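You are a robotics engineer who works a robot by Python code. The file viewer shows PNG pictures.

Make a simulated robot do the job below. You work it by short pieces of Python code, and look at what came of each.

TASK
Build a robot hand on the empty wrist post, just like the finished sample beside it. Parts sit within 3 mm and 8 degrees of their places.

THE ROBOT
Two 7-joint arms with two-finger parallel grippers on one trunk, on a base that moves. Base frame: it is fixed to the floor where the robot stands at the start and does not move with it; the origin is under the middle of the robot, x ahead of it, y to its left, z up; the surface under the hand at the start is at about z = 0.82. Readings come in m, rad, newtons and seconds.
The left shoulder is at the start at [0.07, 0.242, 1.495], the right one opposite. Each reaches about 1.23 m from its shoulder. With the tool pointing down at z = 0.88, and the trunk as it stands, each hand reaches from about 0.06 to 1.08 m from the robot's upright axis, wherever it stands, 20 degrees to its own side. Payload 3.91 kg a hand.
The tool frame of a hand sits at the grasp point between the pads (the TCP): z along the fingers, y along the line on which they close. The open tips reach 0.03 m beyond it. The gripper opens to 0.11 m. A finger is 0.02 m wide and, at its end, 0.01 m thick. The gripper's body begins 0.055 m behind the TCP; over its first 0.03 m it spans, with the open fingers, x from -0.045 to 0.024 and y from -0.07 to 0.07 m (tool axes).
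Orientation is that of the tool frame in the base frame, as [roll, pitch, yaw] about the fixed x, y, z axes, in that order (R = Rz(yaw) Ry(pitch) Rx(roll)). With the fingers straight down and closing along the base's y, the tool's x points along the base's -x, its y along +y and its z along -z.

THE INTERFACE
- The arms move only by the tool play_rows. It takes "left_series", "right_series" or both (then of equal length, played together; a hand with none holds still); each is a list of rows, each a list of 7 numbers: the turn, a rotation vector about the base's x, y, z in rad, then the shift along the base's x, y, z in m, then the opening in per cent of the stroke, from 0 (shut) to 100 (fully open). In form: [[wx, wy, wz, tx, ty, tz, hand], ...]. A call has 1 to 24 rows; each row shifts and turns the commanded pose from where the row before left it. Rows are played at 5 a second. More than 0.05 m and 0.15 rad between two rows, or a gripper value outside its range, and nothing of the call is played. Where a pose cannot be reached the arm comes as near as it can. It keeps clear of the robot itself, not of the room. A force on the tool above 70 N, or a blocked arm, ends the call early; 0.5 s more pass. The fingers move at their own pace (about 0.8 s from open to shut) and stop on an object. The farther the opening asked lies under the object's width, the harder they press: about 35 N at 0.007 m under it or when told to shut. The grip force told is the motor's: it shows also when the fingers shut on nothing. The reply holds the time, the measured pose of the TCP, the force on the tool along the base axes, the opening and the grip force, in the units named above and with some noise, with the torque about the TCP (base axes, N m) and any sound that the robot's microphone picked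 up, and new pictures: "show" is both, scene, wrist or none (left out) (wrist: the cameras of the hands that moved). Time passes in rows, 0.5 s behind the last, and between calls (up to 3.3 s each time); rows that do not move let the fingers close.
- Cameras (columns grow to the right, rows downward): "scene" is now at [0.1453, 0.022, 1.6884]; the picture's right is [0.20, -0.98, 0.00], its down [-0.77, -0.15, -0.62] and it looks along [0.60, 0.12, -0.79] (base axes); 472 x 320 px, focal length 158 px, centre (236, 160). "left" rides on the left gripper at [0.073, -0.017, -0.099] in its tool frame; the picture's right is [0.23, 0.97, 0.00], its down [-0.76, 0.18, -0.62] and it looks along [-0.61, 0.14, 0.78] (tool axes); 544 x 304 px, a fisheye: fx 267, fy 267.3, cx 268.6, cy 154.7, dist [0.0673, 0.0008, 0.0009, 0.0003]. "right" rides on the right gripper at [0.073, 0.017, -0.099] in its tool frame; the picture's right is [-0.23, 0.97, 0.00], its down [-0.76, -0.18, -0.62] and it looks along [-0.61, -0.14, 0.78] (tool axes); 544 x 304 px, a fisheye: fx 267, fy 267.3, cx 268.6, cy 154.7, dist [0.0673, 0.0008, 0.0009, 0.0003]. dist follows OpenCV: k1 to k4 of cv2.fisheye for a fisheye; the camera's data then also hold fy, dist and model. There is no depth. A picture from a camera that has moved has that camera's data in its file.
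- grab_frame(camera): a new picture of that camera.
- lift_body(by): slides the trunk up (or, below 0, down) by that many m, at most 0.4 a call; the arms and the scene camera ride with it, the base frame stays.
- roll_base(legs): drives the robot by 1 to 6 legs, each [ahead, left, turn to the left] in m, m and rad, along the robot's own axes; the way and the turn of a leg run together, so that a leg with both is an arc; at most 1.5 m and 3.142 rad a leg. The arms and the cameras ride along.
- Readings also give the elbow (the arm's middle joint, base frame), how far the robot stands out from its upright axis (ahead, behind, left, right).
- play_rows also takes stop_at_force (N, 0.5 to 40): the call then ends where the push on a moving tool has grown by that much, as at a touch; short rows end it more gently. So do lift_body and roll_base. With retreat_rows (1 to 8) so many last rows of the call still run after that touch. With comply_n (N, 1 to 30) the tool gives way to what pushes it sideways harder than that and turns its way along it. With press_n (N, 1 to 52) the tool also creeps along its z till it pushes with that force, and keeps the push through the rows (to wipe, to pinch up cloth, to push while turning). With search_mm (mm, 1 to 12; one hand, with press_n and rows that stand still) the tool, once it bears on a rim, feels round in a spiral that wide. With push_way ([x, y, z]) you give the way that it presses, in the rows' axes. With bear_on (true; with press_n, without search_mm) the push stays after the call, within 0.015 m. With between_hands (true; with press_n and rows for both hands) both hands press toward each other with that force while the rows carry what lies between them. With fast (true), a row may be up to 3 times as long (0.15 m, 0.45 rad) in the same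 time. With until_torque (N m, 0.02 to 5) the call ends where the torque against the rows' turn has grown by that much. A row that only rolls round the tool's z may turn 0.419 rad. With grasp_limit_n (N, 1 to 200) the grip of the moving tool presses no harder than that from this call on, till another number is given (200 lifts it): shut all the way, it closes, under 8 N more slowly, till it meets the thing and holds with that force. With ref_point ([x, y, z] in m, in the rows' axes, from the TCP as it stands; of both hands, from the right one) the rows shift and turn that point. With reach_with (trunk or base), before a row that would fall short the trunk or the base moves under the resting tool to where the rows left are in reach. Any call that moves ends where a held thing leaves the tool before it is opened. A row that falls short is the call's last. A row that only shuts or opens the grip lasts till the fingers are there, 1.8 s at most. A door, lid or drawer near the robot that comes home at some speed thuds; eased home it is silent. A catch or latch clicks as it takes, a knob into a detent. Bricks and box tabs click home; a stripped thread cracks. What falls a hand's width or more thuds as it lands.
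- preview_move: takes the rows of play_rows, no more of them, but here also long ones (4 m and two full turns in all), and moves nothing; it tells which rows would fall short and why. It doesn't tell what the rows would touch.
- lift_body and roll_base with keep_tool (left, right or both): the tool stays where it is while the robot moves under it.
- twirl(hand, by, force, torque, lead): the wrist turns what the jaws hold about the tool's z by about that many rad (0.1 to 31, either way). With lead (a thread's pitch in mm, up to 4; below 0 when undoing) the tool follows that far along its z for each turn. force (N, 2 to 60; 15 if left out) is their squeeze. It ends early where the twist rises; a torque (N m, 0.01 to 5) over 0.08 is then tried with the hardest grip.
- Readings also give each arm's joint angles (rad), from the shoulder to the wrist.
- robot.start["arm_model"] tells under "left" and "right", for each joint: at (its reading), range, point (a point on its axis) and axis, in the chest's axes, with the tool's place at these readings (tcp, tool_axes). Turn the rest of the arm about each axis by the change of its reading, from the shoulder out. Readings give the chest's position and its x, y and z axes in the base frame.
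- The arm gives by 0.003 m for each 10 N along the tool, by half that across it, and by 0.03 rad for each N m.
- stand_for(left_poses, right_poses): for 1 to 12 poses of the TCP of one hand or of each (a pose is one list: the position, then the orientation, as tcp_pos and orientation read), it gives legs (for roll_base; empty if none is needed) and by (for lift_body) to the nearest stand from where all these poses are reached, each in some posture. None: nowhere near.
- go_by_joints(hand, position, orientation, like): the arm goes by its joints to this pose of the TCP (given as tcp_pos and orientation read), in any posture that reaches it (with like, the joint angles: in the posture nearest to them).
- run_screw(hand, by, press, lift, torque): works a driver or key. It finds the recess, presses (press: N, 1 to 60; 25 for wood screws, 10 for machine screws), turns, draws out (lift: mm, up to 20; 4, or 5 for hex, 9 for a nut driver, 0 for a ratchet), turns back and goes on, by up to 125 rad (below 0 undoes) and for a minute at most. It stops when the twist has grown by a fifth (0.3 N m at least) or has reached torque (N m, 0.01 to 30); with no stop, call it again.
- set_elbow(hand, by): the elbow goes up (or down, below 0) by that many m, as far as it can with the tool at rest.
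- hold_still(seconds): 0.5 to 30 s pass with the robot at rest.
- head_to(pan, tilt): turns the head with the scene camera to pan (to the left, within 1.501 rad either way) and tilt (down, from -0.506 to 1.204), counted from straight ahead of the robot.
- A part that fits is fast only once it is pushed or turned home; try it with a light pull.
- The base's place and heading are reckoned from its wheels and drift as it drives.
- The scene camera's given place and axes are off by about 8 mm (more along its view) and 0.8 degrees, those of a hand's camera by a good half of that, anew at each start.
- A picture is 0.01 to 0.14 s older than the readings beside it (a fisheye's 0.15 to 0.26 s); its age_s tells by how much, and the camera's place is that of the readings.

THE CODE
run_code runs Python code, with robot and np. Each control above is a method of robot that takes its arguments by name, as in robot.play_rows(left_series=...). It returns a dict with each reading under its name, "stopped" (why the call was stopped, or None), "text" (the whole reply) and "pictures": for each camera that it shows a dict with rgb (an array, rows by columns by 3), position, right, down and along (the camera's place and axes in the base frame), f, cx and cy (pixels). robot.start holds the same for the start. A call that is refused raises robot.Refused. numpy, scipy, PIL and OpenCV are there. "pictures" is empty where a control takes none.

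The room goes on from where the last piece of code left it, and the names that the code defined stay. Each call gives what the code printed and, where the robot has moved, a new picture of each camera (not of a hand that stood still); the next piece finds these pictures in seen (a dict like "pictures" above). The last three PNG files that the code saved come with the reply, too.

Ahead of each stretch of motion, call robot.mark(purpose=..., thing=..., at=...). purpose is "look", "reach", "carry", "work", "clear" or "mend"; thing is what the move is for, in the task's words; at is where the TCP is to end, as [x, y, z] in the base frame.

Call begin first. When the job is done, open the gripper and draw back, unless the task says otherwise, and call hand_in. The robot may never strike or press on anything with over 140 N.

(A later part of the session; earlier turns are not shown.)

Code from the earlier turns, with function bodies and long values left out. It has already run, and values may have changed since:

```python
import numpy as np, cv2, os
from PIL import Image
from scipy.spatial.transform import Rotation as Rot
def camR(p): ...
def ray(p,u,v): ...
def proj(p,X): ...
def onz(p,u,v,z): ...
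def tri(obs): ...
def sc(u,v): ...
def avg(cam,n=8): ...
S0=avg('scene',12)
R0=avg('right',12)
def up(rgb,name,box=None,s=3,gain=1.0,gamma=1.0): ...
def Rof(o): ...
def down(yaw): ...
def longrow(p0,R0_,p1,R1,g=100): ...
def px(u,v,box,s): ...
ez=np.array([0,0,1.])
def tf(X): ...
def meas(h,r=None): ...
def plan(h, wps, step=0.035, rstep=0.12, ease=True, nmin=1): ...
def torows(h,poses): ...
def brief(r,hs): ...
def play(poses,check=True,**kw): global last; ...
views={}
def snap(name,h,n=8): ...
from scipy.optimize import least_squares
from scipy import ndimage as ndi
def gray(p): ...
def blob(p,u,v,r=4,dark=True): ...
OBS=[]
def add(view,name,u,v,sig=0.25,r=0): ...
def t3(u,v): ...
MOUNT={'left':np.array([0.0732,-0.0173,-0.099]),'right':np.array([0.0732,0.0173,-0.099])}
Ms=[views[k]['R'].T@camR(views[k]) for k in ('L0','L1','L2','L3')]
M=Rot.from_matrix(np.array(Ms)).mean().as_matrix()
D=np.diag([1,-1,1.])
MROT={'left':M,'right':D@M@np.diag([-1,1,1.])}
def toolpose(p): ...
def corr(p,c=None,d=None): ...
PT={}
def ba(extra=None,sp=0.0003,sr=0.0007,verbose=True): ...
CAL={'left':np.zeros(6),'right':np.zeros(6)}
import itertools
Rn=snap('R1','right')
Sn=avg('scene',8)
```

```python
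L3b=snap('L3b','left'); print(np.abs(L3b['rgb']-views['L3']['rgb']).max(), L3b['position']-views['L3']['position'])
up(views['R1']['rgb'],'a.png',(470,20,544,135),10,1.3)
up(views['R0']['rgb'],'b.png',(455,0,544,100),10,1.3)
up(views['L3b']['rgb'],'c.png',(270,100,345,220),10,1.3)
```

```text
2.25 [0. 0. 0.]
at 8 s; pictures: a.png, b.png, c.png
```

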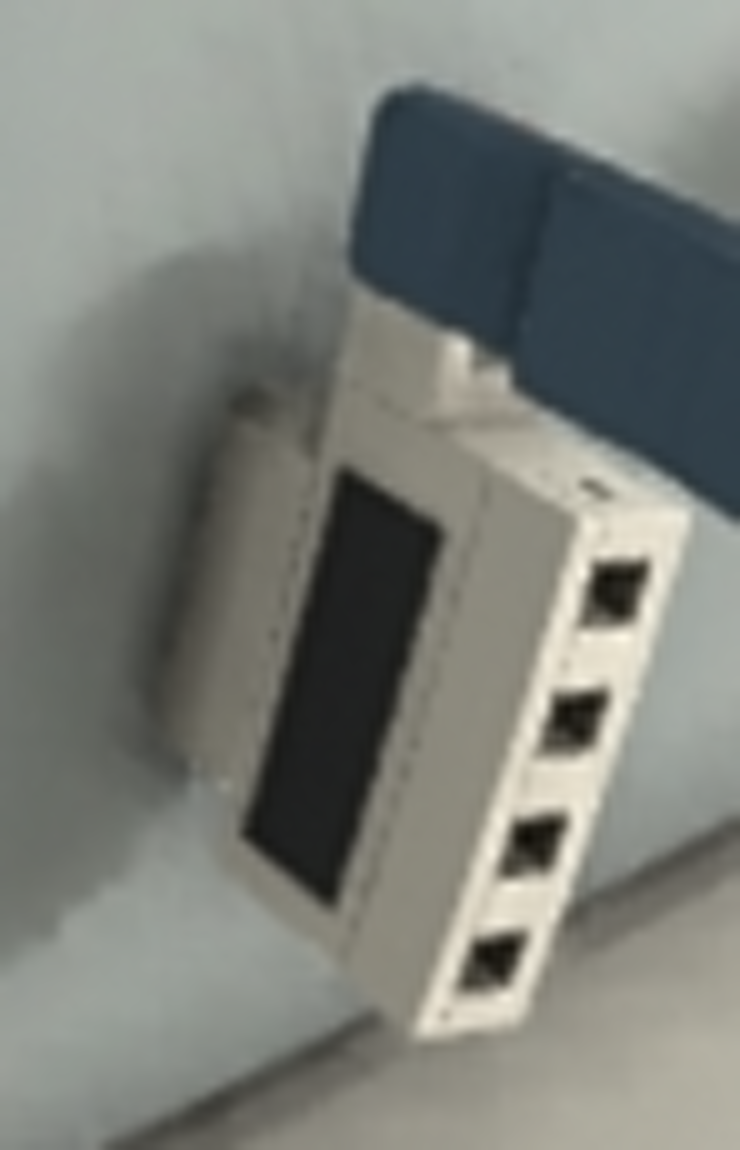

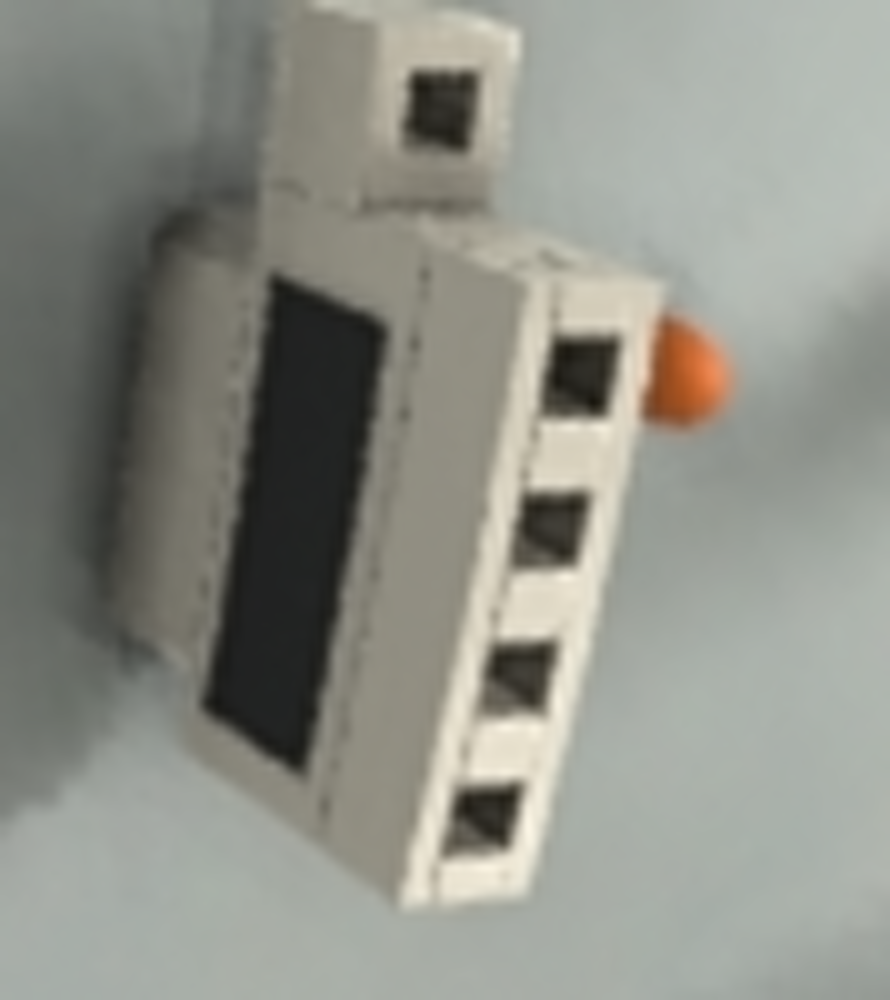

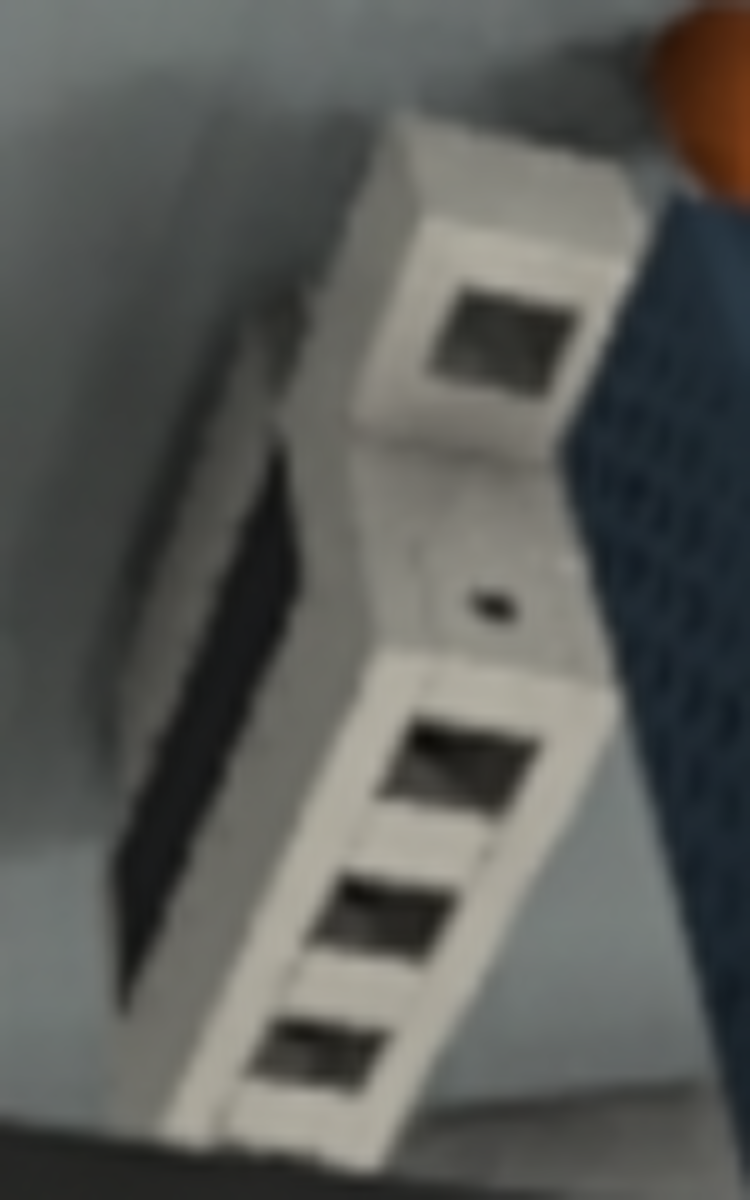

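```python
OBS[:]=[o for o in OBS if not(o[0]=='L3' and o[1][0]=='p')]
for n,a in dict(qt=(503,342),q1=(461,766),q2=(381,916),q3=(317,1053),qh=(493,606),qc1=(376,650),qc2=(620,692)).items(): add('L3',n,*px(*a,(270,100),10),sig=0.3 if len(n)==2 else 0.5)
for n,a in dict(q1=(615,593),q2=(575,721),q3=(533,846),q4=(492,962),qh=(595,488),qc1=(578,512),qc2=(690,508)).items(): add('R1',n,*px(*a,(470,20),10),sig=0.3 if len(n)==2 else 0.5)
for n,a in dict(pt=(441,110),p1=(582,376),p2=(550,530),p3=(518,679),p4=(484,819)).items(): add('R0',n,*px(*a,(455,0),10),sig=0.3)
add('R0','rk2',*t3(900,117),r=3); add('R1','rk2',*t3(900,118),r=3)
PT['rk2']=np.array([0.85,-0.088,0.84])
add('L2','pt',*t3(684,608),sig=1.5)
OBS[:]=[o for o in OBS if o[1]!='rk2' and not (o[0]=='L2' and o[1]=='pt')]
ba()
c=corr(views['R1']); z=PT['q2'][2]; print('q4',onz(c,*px(492,962,(470,20),10),z))
c=corr(views['L3']); 
for a in [(415,718),(542,738),(507,815),(378,795)]: print(onz(c,*px(*a,(270,100),10),z))
```

```text
cost 16.6 n 45
left [-1.11 -2.26  1.76 -2.29  0.22 -3.29] +- [2.46 3.1  2.66 3.32 3.97 3.68]
right [ 1.24  1.   -2.01 -4.38 -1.11 -1.59] +- [2.46 2.92 2.68 5.66 5.51 5.48]
L0 [ 0.09  0.05  0.31 -0.28 -0.3   0.11] {}
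L1 [-0.11  0.39 -0.46  0.74  0.36 -0.21] {}
L2 [ 0.58 -0.61  0.11 -0.42 -0.37 -0.31] {}
L3 [-0.5   0.04 -0.03  0.08  0.31  0.48] {}
R0 [-0.07 -0.01 -0.04 -0.08  0.07  0.1 ] {}
R1 [ 0.05  0.02  0.06  0.13 -0.08 -0.08] {}
b1 [0.6778 0.1309 0.8281] [2.6 3.2 3.7]
b2 [0.6549 0.1986 0.828 ] [2.6 3.2 3.2]
b3 [0.7277 0.1473 0.8262] [2.6 3.2 3.3]
b4 [0.7044 0.2153 0.8266] [2.6 3.2 3. ]
cr [0.6811 0.389  0.8234] [2.8 3.5 3. ]
p1 [0.8664 0.1731 0.891 ] [2.8 3.1 3.5]
p2 [0.8862 0.1722 0.8909] [2.9 3.1 3.6]
p3 [0.9063 0.1717 0.8908] [3.  3.1 3.6]
p4 [0.9261 0.1711 0.8907] [3.2 3.1 3.6]
pt [0.8412 0.1738 0.8594] [2.8 3.  3.7]
q1 [0.9272 0.2247 0.8909] [4.3 4.4 5.1]
q2 [0.9466 0.2229 0.8915] [4.6 4.3 5. ]
q3 [0.9673 0.2227 0.8908] [4.9 4.3 5. ]
qc1 [0.9146 0.2127 0.8914] [4.1 4.2 5.1]
qc2 [0.9154 0.2356 0.8916] [4.3 4.7 5.3]
qh [0.9154 0.2252 0.8824] [4.1 4.4 5.3]
rk1 [0.7919 0.0969 0.8379] [3.  3.6 4.1]
s1 [0.8258 0.381  0.8261] [2.8 3.5 2.8]
s2 [0.8022 0.4492 0.8266] [2.9 3.4 2.8]
s3 [0.8753 0.3983 0.8257] [2.8 3.6 2.9]
q4 [0.9862 0.2205 0.8915]
[0.9219 0.2185 0.8915]
[0.9221 0.2306 0.8915]
[0.9318 0.2305 0.8915]
[0.9315 0.218  0.8915]
at 8 s; pictures: none, as the robot has not moved
```

```python
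def grid(p,name,box,s,gain=1.5,gamma=1.0,pts=None,lines=None,step=10,ret=False,gl=False):
    a=np.asarray(p['rgb']).astype(np.float32)[box[1]:box[3],box[0]:box[2]]
    a=cv2.resize(a,None,fx=s,fy=s,interpolation=cv2.INTER_CUBIC)
    a=(255*np.clip(a*gain/255,0,1)**gamma).astype(np.uint8).copy()
    T=lambda uv:(np.asarray(uv)-np.array(box[:2])+.5)*s-.5
    q=corr(p) if 'hand' in p else p
    if pts is not None:
        for uv in T(proj(q,pts)): cv2.circle(a,(int(uv[0]*16),int(uv[1]*16)),40,(255,0,255),-1,cv2.LINE_AA,4)
    if lines is not None:
        for ln in lines:
            ln=np.asarray(ln); d=np.concatenate([np.linspace(x,y,6) for x,y in zip(ln[:-1],ln[1:])])
            cv2.polylines(a,[(T(proj(q,d))*16).astype(np.int32)],False,(0,255,0),1,cv2.LINE_AA,4)
    if name: Image.fromarray(a).save(name)
    return a
def tipbox(p,sg):
    q=corr(p); g=p['gap']/2*sg
    c=[[0.01,g,0.03],[-0.01,g,0.03]]
    return np.array([q['T']+q['RT']@np.array(x) for x in c])
rows=[]
BOX={}
for vn in ('L0','L3','R0'):
    row=[]
    for sg in (-1,1):
        p=views[vn]; X=tipbox(p,sg); uv=proj(corr(p),X).mean(0); b=(int(uv[0])-28,int(uv[1])-24,int(uv[0])+28,int(uv[1])+24); BOX[vn,sg]=b
        row.append(grid(p,None,b,10,2.0,0.8,pts=X))
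    rows.append(np.hstack(row))
Image.fromarray(np.vstack(rows)).save('a.png'); print(BOX)
```

```text
{('L0', -1): (145, 73, 201, 121), ('L0', 1): (333, 111, 389, 159), ('L3', -1): (175, 78, 231, 126), ('L3', 1): (309, 105, 365, 153), ('R0', -1): (150, 110, 206, 158), ('R0', 1): (333, 73, 389, 121)}
at 8 s; pictures: a.png
```

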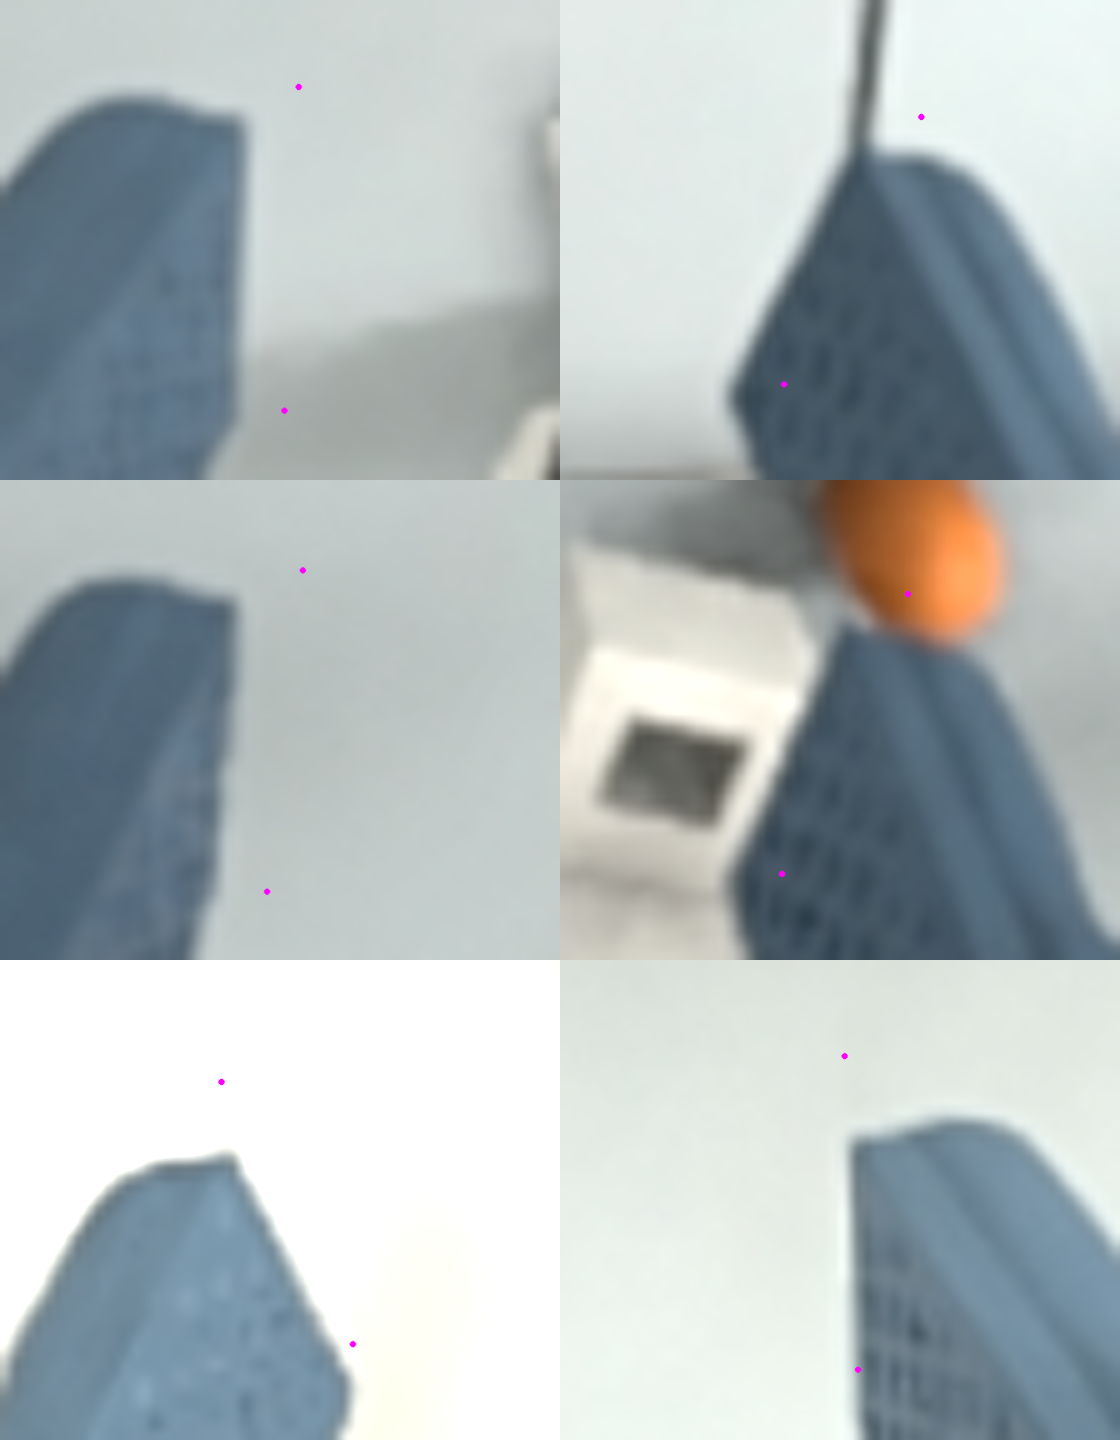

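```python
TIP=[]
def addtip(vn,sg,sx,u,v,sig=0.5): TIP.append((vn,sg,sx,*px(u,v,BOX[vn,sg],10),sig))
addtip('L0',-1,1,246,113); addtip('L0',-1,-1,238,418,1); addtip('L0',1,1,299,148); addtip('L0',1,-1,168,398,.7)
addtip('L3',-1,1,239,117); addtip('L3',-1,-1,216,405,1.5); addtip('L3',1,1,287,138); addtip('L3',1,-1,167,405,1)
addtip('R0',-1,1,234,192); addtip('R0',-1,-1,354,425,1); addtip('R0',1,1,289,175)
GEO=np.array([0.0093,0.03])
def tipres(c,g):
    out=[]
    for vn,sg,sx,u,v,sig in TIP:
        p=views[vn]; q=corr(p,c[p['hand']]); X=q['T']+q['RT']@np.array([sx*g[0],sg*p['gap']/2,g[1]])
        out.append((proj(q,X)[0]-[u,v])/sig)
    return np.concatenate(out)
EXTRA=[]
def ba(sp=0.0003,sr=0.0007,verbose=True,show=None):
    global GEO
    names=sorted({o[1] for o in OBS}); names=[n for n in names if sum(o[1]==n for o in OBS)>=2]
    ob=[o for o in OBS if o[1] in names]; vs=sorted({o[0] for o in ob})
    X0=[PT[n] if n in PT else tri([(corr(views[o[0]]),o[2],o[3]) for o in ob if o[1]==n])[0] for n in names]
    x0=np.concatenate([CAL['left'],CAL['right'],np.ravel([views[v].get('d',np.zeros(6)) for v in vs]),np.ravel(X0),GEO])
    byv={v:[o for o in ob if o[0]==v] for v in vs}; nv=len(vs)
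    def f(x,det=False):
        c={'left':x[:6],'right':x[6:12]}; d=x[12:12+6*nv].reshape(-1,6); X=dict(zip(names,x[12+6*nv:-2].reshape(-1,3)))
        res=[x[:3]/0.003,x[3:6]/0.006,x[6:9]/0.003,x[9:12]/0.006,(d[:,:3]/sp).ravel(),(d[:,3:]/sr).ravel(),(x[-2:]-[0.0095,0.03])/[0.0007,0.0007]]; out={}
        for i,v in enumerate(vs):
            q=corr(views[v],c[views[v]['hand']],d[i]); o=byv[v]
            e=proj(q,[X[k[1]] for k in o])-np.array([k[2:4] for k in o])
            if det: out[v]={k[1]:np.round(ee,2).tolist() for k,ee in zip(o,e)}
            res.append((e/np.array([k[4] for k in o])[:,None]).ravel())
        res.append(tipres(c,x[-2:]))
        for ex in EXTRA: res.append(np.ravel(ex(X)))
        return out if det else np.concatenate(res)
    s=least_squares(f,x0,x_scale=0.001,loss='soft_l1',f_scale=2,max_nfev=25)
    x=s.x; CAL['left']=x[:6].copy(); CAL['right']=x[6:12].copy(); GEO=x[-2:].copy()
    cov=np.linalg.inv(s.jac.T@s.jac); sd=np.sqrt(np.diag(cov))
    for i,v in enumerate(vs): views[v]['d']=x[12+6*i:18+6*i].copy()
    for n,X in zip(names,x[12+6*nv:-2].reshape(-1,3)): PT[n]=X.copy()
    print('cost',round(s.cost,1),'n',len(ob),'geo',GEO,'tipres',np.round(np.abs(tipres(CAL,GEO)).max(),1))
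    for k,h in enumerate(('left','right')): print(h,np.round(x[6*k:6*k+6]*1000,2),'+-',np.round(sd[6*k:6*k+6]*1000,2))
    if verbose:
        det=f(x,True)
        for v in vs: print(v,np.round(views[v]['d']*1000,2),{k:e for k,e in det[v].items() if np.hypot(*e)>0.5})
        for i,n in enumerate(names):
            if show is None or n.startswith(show): print(n,PT[n],np.round(sd[12+6*nv+3*i:][:3]*1000,1))
# both plates lie level, at one height
EXTRA.append(lambda X:[(X[n][2]-X['b1'][2])/0.0002 for n in ('b2','b3','b4','s1','s2','s3')])
EXTRA.append(lambda X:[(X[n][2]-X['p1'][2])/0.0002 for n in ('p2','p3','p4','q1','q2','q3')])
ba()
B=np.mean([PT['b%d'%i] for i in (1,2,3,4)],0); print(B)
for a,b in (('b1','b3'),('b2','b4'),('s1','s3'),('q1','q3'),('p1','p4')): d=PT[b]-PT[a]; print(a,b,np.linalg.norm(d),np.degrees(np.arctan2(d[1],d[0])))
for a,b in (('b1','b2'),('b3','b4'),('s1','s2'),('qc1','qc2')): d=PT[b]-PT[a]; print(a,b,np.linalg.norm(d),np.degrees(np.arctan2(d[1],d[0]))-90)
```

```text
cost 26.0 n 45 geo [0.0094 0.0299] tipres 1.2
left [ 0.34  0.5   1.62 -2.28  2.42 -5.92] +- [0.46 0.35 0.77 1.63 2.69 2.27]
right [ 5.27  0.92 -0.24 -8.54 -7.1  -0.59] +- [0.78 0.58 0.89 3.07 5.01 2.25]
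L0 [-0.    0.05  0.24 -0.2  -0.11 -0.03] {}
L1 [-0.09  0.42 -0.53  0.84  0.26 -0.44] {}
L2 [ 0.58 -0.97  0.14 -0.45 -0.4  -0.18] {}
L3 [-0.55  0.08 -0.03  0.06  0.27  0.51] {}
R0 [ 0.03 -0.   -0.01 -0.01 -0.03 -0.04] {}
R1 [ 0.06  0.04  0.08  0.18 -0.09 -0.08] {'qc1': [0.22, 0.53]}
b1 [0.6767 0.1332 0.826 ] [0.5 0.7 1. ]
b2 [0.6533 0.2013 0.826 ] [0.5 0.6 1. ]
b3 [0.7259 0.1502 0.8259] [0.6 0.7 1. ]
b4 [0.7026 0.2182 0.8259] [0.6 0.6 1. ]
cr [0.6787 0.3922 0.8227] [0.9 1.1 1.7]
p1 [0.8651 0.1759 0.8893] [0.9 0.9 1.5]
p2 [0.8851 0.175  0.8893] [0.9 0.9 1.5]
p3 [0.9052 0.1745 0.8893] [1.  0.9 1.5]
p4 [0.9252 0.1739 0.8893] [1.  0.9 1.5]
pt [0.8398 0.1764 0.8577] [0.9 0.9 1.6]
q1 [0.9265 0.2285 0.8893] [1.1 0.8 1.5]
q2 [0.9465 0.2271 0.8893] [1.2 0.8 1.5]
q3 [0.9669 0.2266 0.8893] [1.3 0.8 1.5]
qc1 [0.914  0.2166 0.8895] [1.4 1.  1.9]
qc2 [0.9147 0.2397 0.8898] [1.5 1.3 2.1]
qh [0.9147 0.2291 0.8804] [1.3 0.9 1.9]
rk1 [0.7902 0.1003 0.8377] [1.6 1.8 2.7]
s1 [0.8233 0.3843 0.8259] [0.9 0.7 1. ]
s2 [0.7996 0.4527 0.826 ] [0.9 0.8 1. ]
s3 [0.8725 0.4014 0.8259] [0.9 0.8 1. ]
[0.6896 0.1757 0.826 ]
b1 b3 0.05209486735171861 19.065411359544015
b2 b4 0.052070106514497644 18.931628442227517
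s1 s3 0.05212980012019108 19.12866279947939
q1 q3 0.0404464816044883 -2.7501167651937544
p1 p4 0.06011787865116863 -1.8603614874289174
b1 b2 0.07201526594816793 18.931110772833748
b3 b4 0.07189362422673377 18.95073875897654
s1 s2 0.07236502972052611 19.097039377758975
qc1 qc2 0.023100606425215567 -1.659877025222002
at 8 s; pictures: none, as the robot has not moved
```

```python
psi=np.radians(19.0); e1=np.array([np.cos(psi),np.sin(psi),0]); e2=np.array([-np.sin(psi),np.cos(psi),0])
B=np.mean([PT['b%d'%i] for i in (1,2,3,4)],0)
Sm=(PT['s2']+PT['s3'])/2
def W(a,b,z,O=None):
    O=B if O is None else O
    return np.array([O[0],O[1],0])+a*e1+b*e2+z*ez
def loc(X,O=None):
    O=B if O is None else O
    d=np.asarray(X)-O; return np.array([d@e1,d@e2,X[2]])
def rect(a0,a1,b0,b1,z,O=None): return [W(a,b,z,O) for a,b in ((a0,b0),(a1,b0),(a1,b1),(a0,b1),(a0,b0))]
def circ(c,r,n=24): return [np.array(c)+r*np.array([np.cos(t),np.sin(t),0]) for t in np.linspace(0,2*np.pi,n+1)]
cL1,cL2,cL0,cL3=[corr(views[k]) for k in ('L1','L2','L0','L3')]
for a,b in [((700,724),(440,518)),((470,745),(275,550))]:
    X,e=tri([(cL2,*px(*a,(190,20),10)),(cL1,*px(*b,(110,0),12))]); print(loc(X),e)
zc=0.856; zp=0.872
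ln=[circ(W(0,0,0.826),0.015),circ(W(0,0,zc),0.015),rect(-.005,.005,-.01,.01,zc),rect(-.005,.005,-.01,.01,zp)]
a=grid(views['L2'],None,(215,50,285,115),11,lines=ln); b=grid(views['L1'],None,(120,10,185,75),11,lines=ln)
Image.fromarray(np.hstack([a,b])).save('a.png')
grid(views['L3'],'b.png',(440,60,544,215),8,1.4)
grid(views['L1'],'c.png',(265,125,370,220),10,1.4)
```

```text
[-0.0049  0.0095  0.8772] [0.2, 0.2]
[-0.005  -0.0092  0.8766] [0.0, 0.0]
at 8 s; pictures: a.png, b.png, c.png
```

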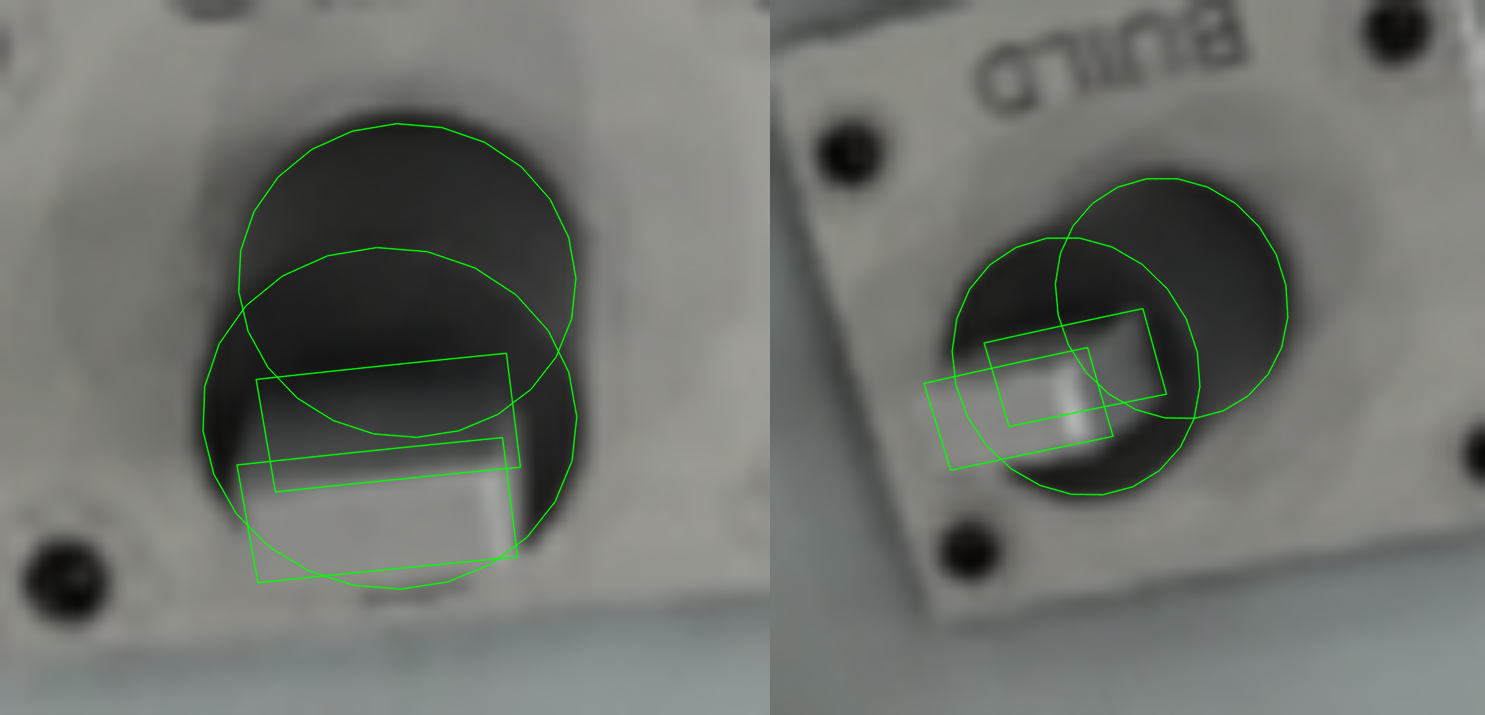

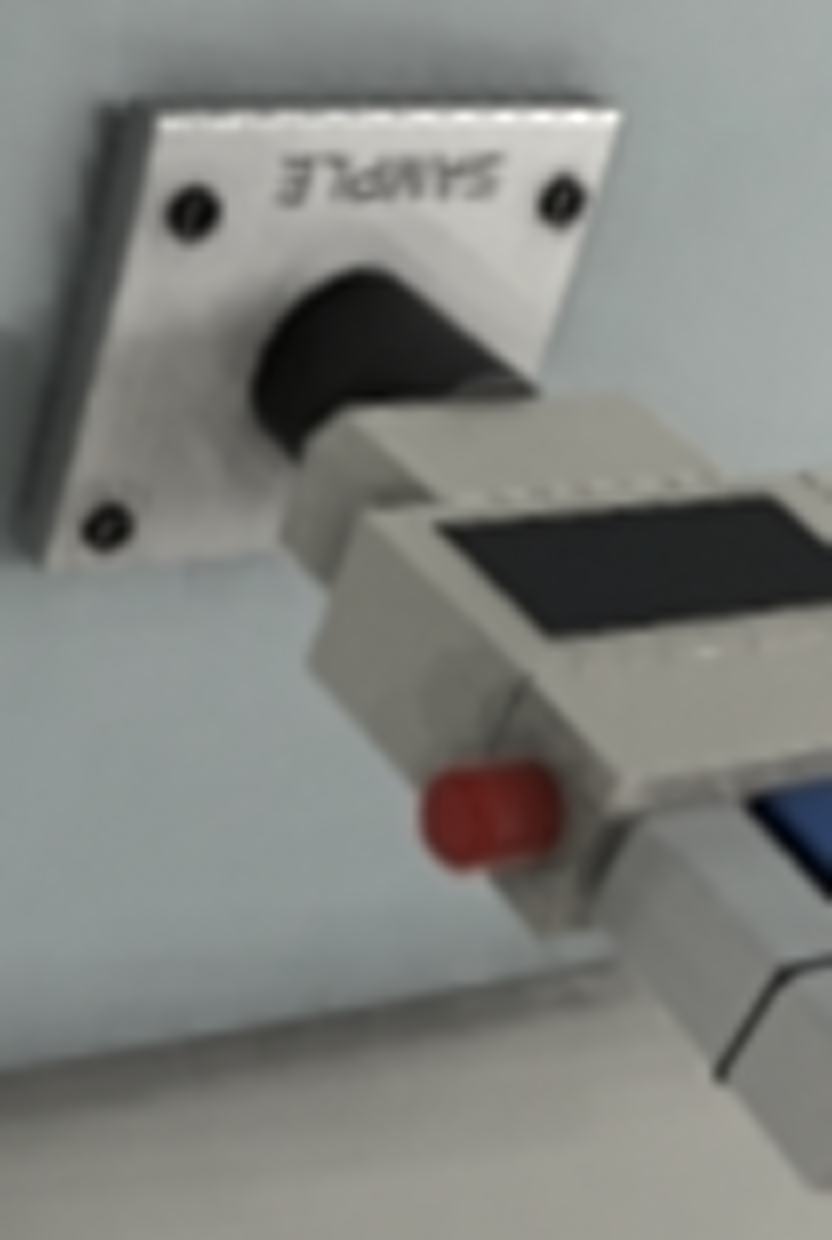

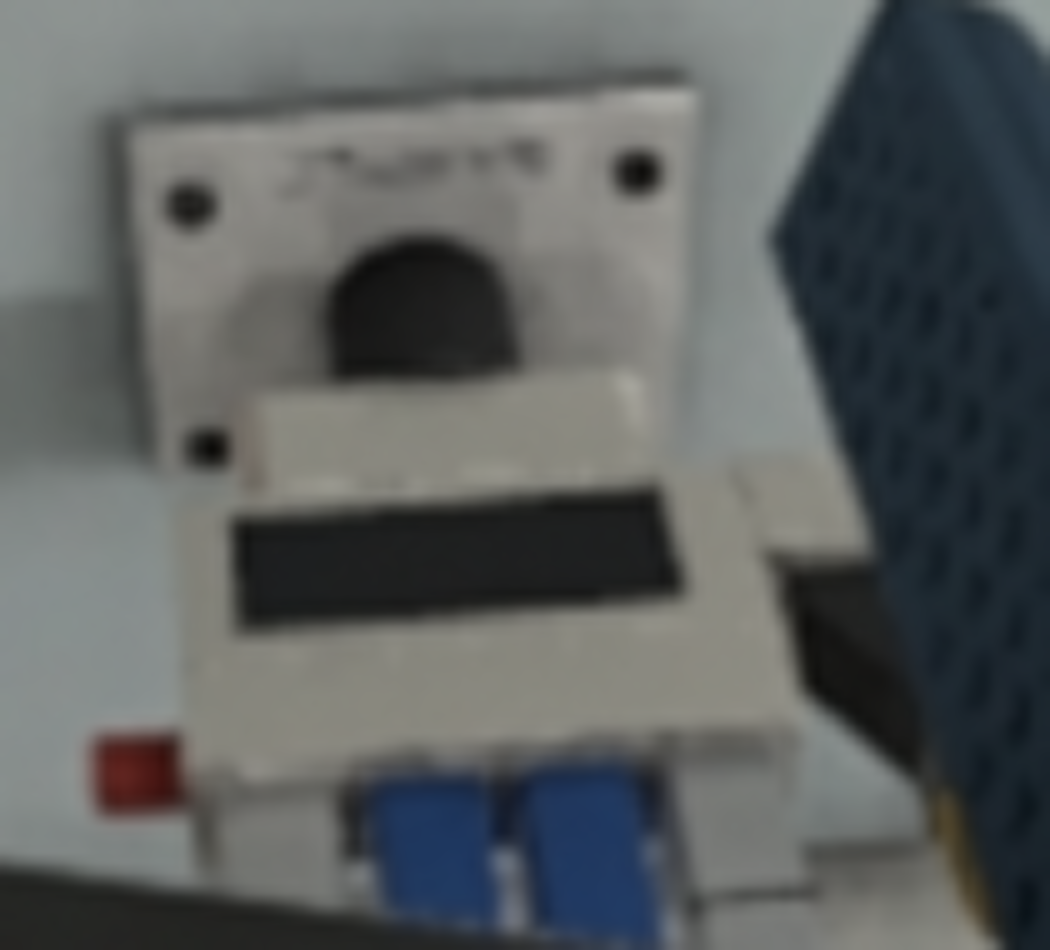

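```python
for n,a,b in [('padBR',(435,525),(232,518)),('padTR',(553,638),(240,632)),('padBL',(772,493),(660,488)),('corner',(622,795),(195,785)),('head',(462,815),(97,775)),('footR',(345,408),(255,395)),('footL',(622,393),(635,372))]:
    X,e=tri([(cL3,*px(*a,(440,60),8)),(cL1,*px(*b,(265,125),10))]); print(n,loc(X,Sm),e)
def onplane(q,u,v,P0,n):
    d=ray(q,u,v); return q['position']+d*((P0-q['position'])@n)/(d@n)
print('padTL',loc(onplane(cL1,*px(685,592,(265,125),10),Sm-0.012*e1,e1),Sm))
# sample from L0: cap tips etc. on the mid plane
for n,a in dict(capR=(213,1140),capM1=(302,1180),capM2=(410,1178),capL=(527,1118),capY=(738,985),head=(178,942)).items():
    print(n,loc(onplane(cL0,*px(*a,(160,0),7),Sm,e1),Sm))
# loose palm: pad corners on its front plane
pc=(PT['q2']+PT['q3'])/2; ph=np.radians(-2); pa=np.array([np.cos(ph),np.sin(ph),0]); pn=np.array([-np.sin(ph),np.cos(ph),0])
cR1=corr(views['R1'])
for a in [(343,465),(445,530),(335,910),(240,837),(230,420),(160,740)]:
    X=onplane(cR1,*px(*a,(470,20),10),pc-0.012*pn,pn); print(a,(X-pc)@pa,X[2])
```

```text
padBR [-0.0117 -0.0332  0.8839] [0.1, 0.1]
padTR [-0.012  -0.0334  0.9077] [0.1, 0.1]
padBL [-0.0124  0.0298  0.8853] [0.2, 0.2]
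corner [-0.0086 -0.041   0.9317] [0.5, 0.5]
head [-0.0009 -0.0546  0.9226] [0.0, 0.0]
footR [-0.0124 -0.0282  0.8575] [0.1, 0.1]
footL [-0.0084  0.0316  0.8536] [0.6, 0.6]
padTL [-0.012   0.0297  0.9067]
capR [ 0.     -0.0312  0.991 ]
capM1 [ 0.     -0.0106  1.0046]
capM2 [-0.      0.0102  1.0062]
capL [0.     0.0304 0.9915]
capY [-0.      0.0693  0.9546]
head [ 0.     -0.0567  0.9196]
(343, 465) -0.030002389247973393 0.8431493722339716
(445, 530) -0.029801684138033812 0.8661433976186526
(335, 910) 0.0339375743373865 0.8655588600001309
(240, 837) 0.03488965989655084 0.8411980213077688
(230, 420) -0.02657813754323379 0.8169758267905152
(160, 740) 0.029909515254701556 0.8172997017844853
at 8 s; pictures: none, as the robot has not moved
```

```python
robot.mark(purpose='reach',thing='palm',at=[0.9567,0.227,0.885])
Rg=down(np.radians(-2))
r=play({'left':plan('left',[([0.945,0.223,0.948],Rg,55),([0.9567,0.2275,0.932],Rg,52)])})
A=snap('L4','left')
print(toolpose(A)[0])
def palm_model(c,ang,ztop):
    a=np.array([np.cos(ang),np.sin(ang),0]); n=np.array([-np.sin(ang),np.cos(ang),0]); c=np.array([c[0],c[1],ztop])
    def rc(a0,a1,b,dz): return [c+x*a+y*n+dz*ez for x,y in ((a0,-b),(a1,-b),(a1,b),(a0,b),(a0,-b))]
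    return [rc(-.042,.042,.012,0)]+[rc(x-.005,x+.005,.006,0) for x in (-.03,-.01,.01,.03)]+[rc(-.0603,-.0503,.006,-.0316)]
grid(A,'a.png',(170,0,400,220),5,1.4,lines=palm_model(pc,ph,0.8893))
```

```text
t 9.0 stopped: None
left pos [0.9549 0.226  0.9334] err mm [-1.8 -1.5  1.4] rot err deg [ 0.03 -0.06  0.08] F [0.3, -0.6, 0.0] M [0.02, -0.02, 0.03] gap 0.0568 gf 0.1 elbow [0.604  0.2461 1.21  ] q [0.942, 0.414, -1.047, 1.025, 0.962, -1.452, 0.457]
  > left joints allow a turn about the tool's z of: [3.491, -3.142]
[0.9548 0.226  0.9338]
at 9 s; pictures: scene, left, a.png
```

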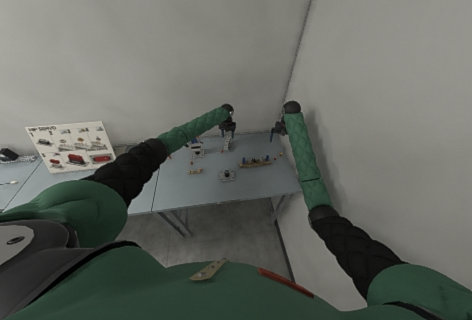

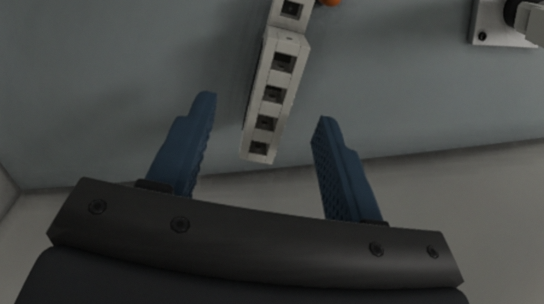

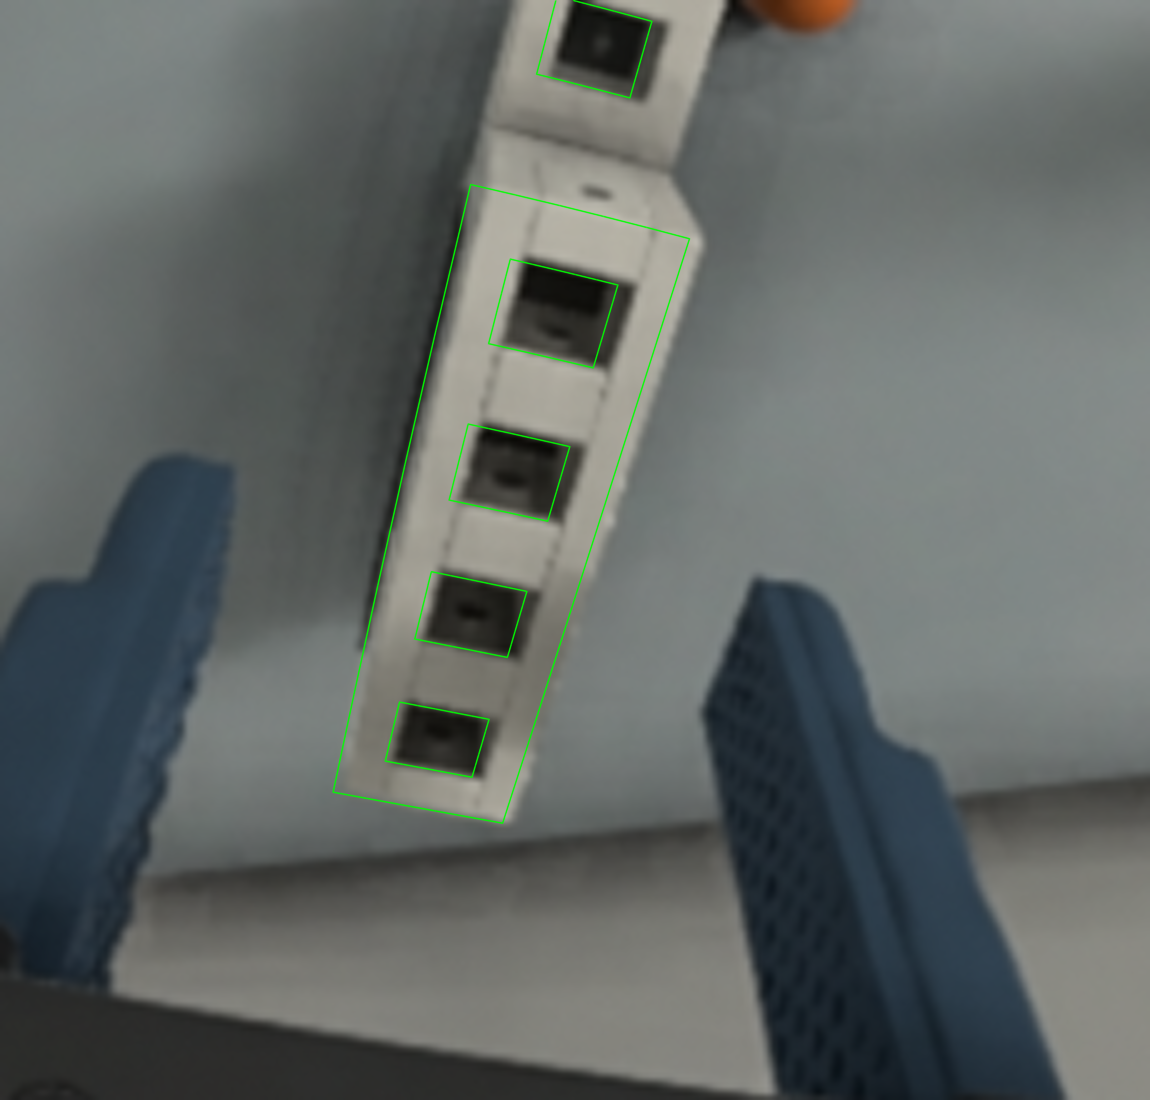

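```python
ps=plan('left',[([0.9575,0.2292,0.885],Rg,36)],step=0.018)
ps+= [(ps[-1][0],Rg,36),(ps[-1][0],Rg,0)]
r=play({'left':ps})
A=snap('L5','left')
print(toolpose(A)[0])
grid(A,'a.png',(170,0,400,230),5,1.4,lines=palm_model(pc,ph,0.8893))
```

```text
t 11.1 stopped: None
left pos [0.955  0.2287 0.886 ] err mm [-2.5 -0.5  1. ] rot err deg [ 0.02 -0.17  0.08] F [-0.8, 0.1, -0.5] M [0.01, 0.01, 0.0] gap 0.0237 gf 35.0 elbow [0.5984 0.2284 1.1973] q [0.918, 0.377, -1.049, 0.932, 0.941, -1.384, 0.415]
  > left joints allow a turn about the tool's z of: [3.491, -2.793]
[0.9549 0.2277 0.8861]
at 11 s; pictures: scene, left, a.png
```

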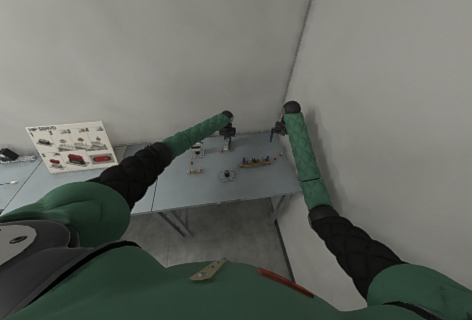

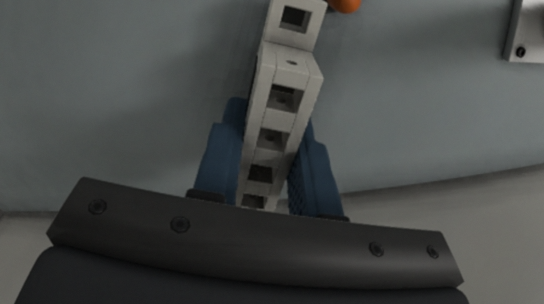

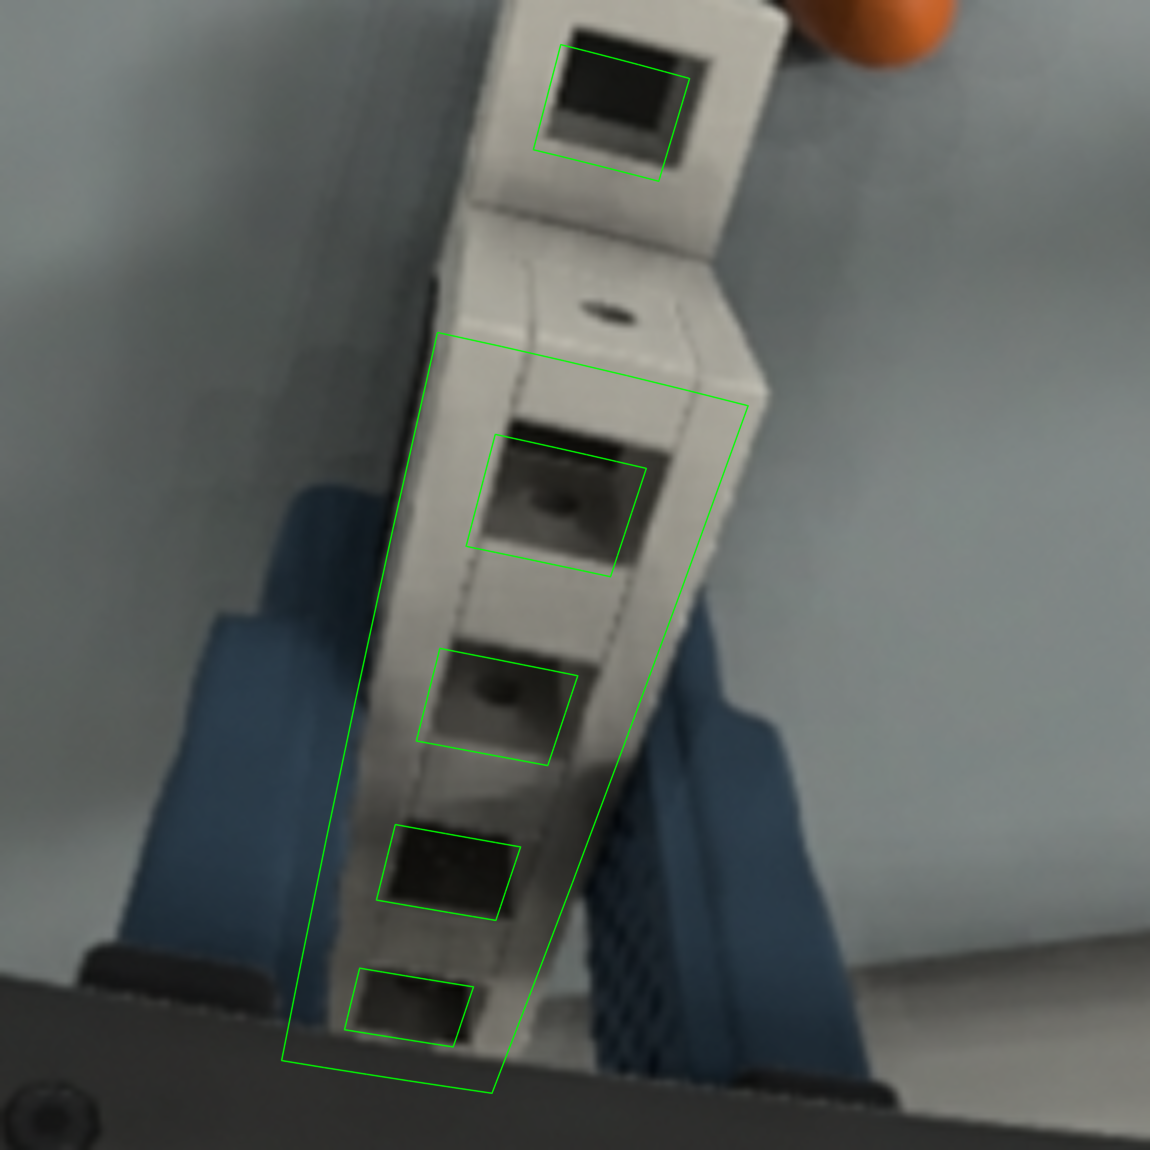

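```python
def findedges(p,q,segs,n=5,rng=3.0,chan=None,minstr=3):
    # segs: list of (A,B,pol) in world; pol>0: brighter to the side of normal (dy,-dx) of A->B ; 0 any
    g=gray(p) if chan is None else chan
    out=[]
    for k,(A,Bq,pol) in enumerate(segs):
        for f in np.linspace(0.2,0.8,n):
            X=A+(Bq-A)*f; uv=proj(q,[X,X+(Bq-A)*0.01]); t=uv[1]-uv[0]; t/=np.linalg.norm(t); nn=np.array([t[1],-t[0]])
            s=np.arange(-rng-1,rng+1.01,0.1); pts=uv[0]+s[:,None]*nn
            if pts.min()<1 or pts[:,0].max()>g.shape[1]-2 or pts[:,1].max()>g.shape[0]-2: continue
            v=sum(ndi.map_coordinates(g,[(pts+o*t)[:,1],(pts+o*t)[:,0]],order=3,mode='nearest',prefilter=True) for o in (-.7,0,.7))/3
            d=ndi.gaussian_filter1d(v,4,order=1)*10; d=np.abs(d) if pol==0 else d*pol
            i=np.argmax(d[10:-10])+10
            if d[i]<minstr or i in(10,len(d)-11): continue
            out.append((k,f,uv[0]+s[i]*nn,nn,d[i]))
    return out
def fitmodel(vs,model,x0,sig,iters=(3,2,1.5),n=5,chan=None,pr=True):
    # vs: list of (view,cam); model(x,i)-> segs
    x=np.array(x0,float); x0=x.copy()
    for rng in iters:
        E=[findedges(p,q,model(x,i),n,rng,chan(p) if chan else None) for i,(p,q) in enumerate(vs)]
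        def f(y):
            res=[(y-x0)/sig]
            for i,(p,q) in enumerate(vs):
                sg=model(y,i)
                if not E[i]: continue
                X=[sg[k][0]+(sg[k][1]-sg[k][0])*ff for k,ff,_,_,_ in E[i]]
                res.append(((proj(q,X)-np.array([e[2] for e in E[i]]))*np.array([e[3] for e in E[i]])).sum(1)/0.3)
            return np.concatenate(res)
        s=least_squares(f,x,x_scale=0.001,loss='soft_l1'); x=s.x
    sd=np.sqrt(np.diag(np.linalg.inv(s.jac.T@s.jac)))
    if pr: print('n',[len(e) for e in E],'rms px',round(0.3*np.sqrt(np.mean(s.fun[len(x):]**2)),2),'sd',np.round(sd*1000,2))
    return x
def palm_segs(c,Rm,dim,which=(0,1,2,3,4)):
    wa,wn,ta,tz=dim; out=[]
    for i in which:
        x,dz=((-.03,0),(-.01,0),(.01,0),(.03,0),(ta,tz))[i]
        cs=[c+Rm@np.array([x+sa*wa,sn*wn,dz]) for sa,sn in ((-1,-1),(1,-1),(1,1),(-1,1),(-1,-1))]
        out+=[(a,b,-1) for a,b in zip(cs[:-1],cs[1:])]
    return out
def Rz(a): return Rot.from_rotvec([0,0,a]).as_matrix()
def Rv(v): return Rot.from_rotvec(v).as_matrix()
dim0=[0.0051,0.0061,-0.0553,-0.0316]
for vn,wh in (('L4',(0,1,2,3,4)),('L5',(0,1,2,4))):
    p=views[vn]; q=corr(p)
    md=lambda x,i: palm_segs(np.array([pc[0]-0.0005,pc[1]+0.0015,0.8893])+x[:3],Rv(x[3:6])@Rz(ph),x[6:],wh)
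    x=fitmodel([(p,q)],md,[0]*6+dim0,np.array([.003]*3+[0.003,0.003,0.02]+[.0005,.0005,.001,.001]))
    c=np.array([pc[0]-0.0005,pc[1]+0.0015,0.8893])+x[:3]; Rm=Rv(x[3:6])@Rz(ph)
    print(vn,c,np.degrees(x[3:6]),x[6:],'in tool',q['RT'].T@(c-q['T']),np.degrees(Rot.from_matrix(q['RT'].T@Rm@np.diag([-1,1,-1])).as_rotvec()))
grid(p,'a.png',(220,0,340,220),6,1.4,lines=[s[:2] for s in md(x,0)])
```

```text
n [96] rms px 0.13 sd [0.15 0.05 0.3  2.59 2.87 1.33 0.04 0.03 0.21 0.71]
L4 [0.9562 0.2283 0.8897] [ 0.0432 -0.0265 -0.4602] [ 0.0052  0.0063 -0.0549 -0.0317] in tool [-0.0013  0.0024  0.0441] [-0.0672  0.0647  0.5968]
n [78] rms px 0.2 sd [0.17 0.06 0.25 2.6  3.   1.63 0.03 0.03 0.21 0.58]
L5 [0.9547 0.228  0.8907] [ 0.0616 -0.057   0.1628] [ 0.0052  0.0064 -0.055  -0.0321] in tool [ 0.0002  0.0003 -0.0046] [-0.1293  0.1376 -0.1818]
at 11 s; pictures: a.png
```

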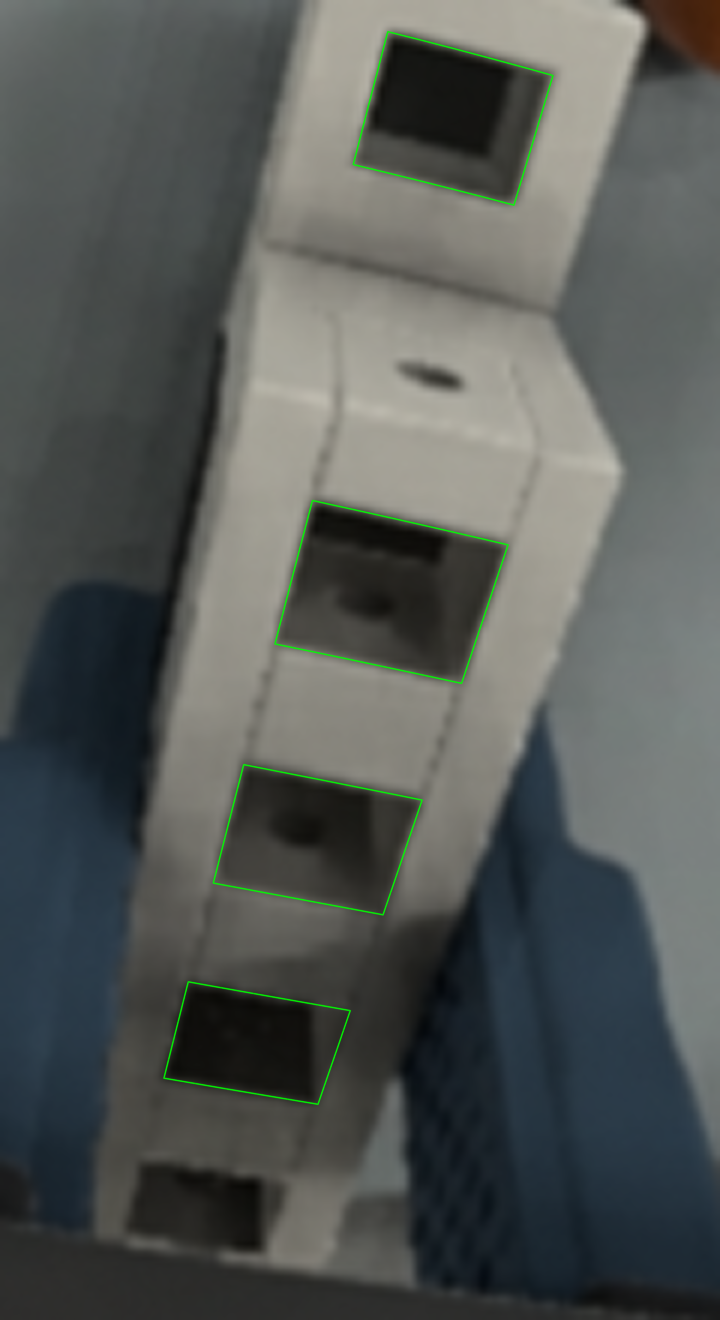

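```python
robot.mark(purpose='carry',thing='palm',at=[float(B[0]),float(B[1]),0.9264])
Rp=down(psi-np.pi/2)
def mid(Ra,Rb,f): return Rv(Rot.from_matrix(Rb@Ra.T).as_rotvec()*f)@Ra
r=play({'left':plan('left',[([0.955,0.229,0.92],Rg,0),([0.92,0.222,0.975],mid(Rg,Rp,0.12),0),(W(0.02,0,0.975),mid(Rg,Rp,0.95),0),(W(0,0,0.953),Rp,0)])})
A=snap('L6','left')
print(loc(toolpose(A)[0]))
grid(A,'a.png',(130,0,430,230),5,1.4,pts=[PT['b%d'%i] for i in (1,2,3,4)])
```

```text
t 14.5 stopped: None
left pos [0.687  0.1753 0.9527] err mm [-2.6 -0.4 -0.3] rot err deg [-0.21 -0.11 -0.08] F [0.8, -0.4, -2.1] M [-0.03, 0.0, 0.0] gap 0.0237 gf 34.9 elbow [0.553  0.421  1.2102] q [0.812, 0.731, -1.25, 1.813, 0.979, -1.485, -0.229]
  > left joints allow a turn about the tool's z of: [2.967, -4.189]
[-0.0012 -0.0017  0.9534]
at 15 s; pictures: scene, left, a.png
```

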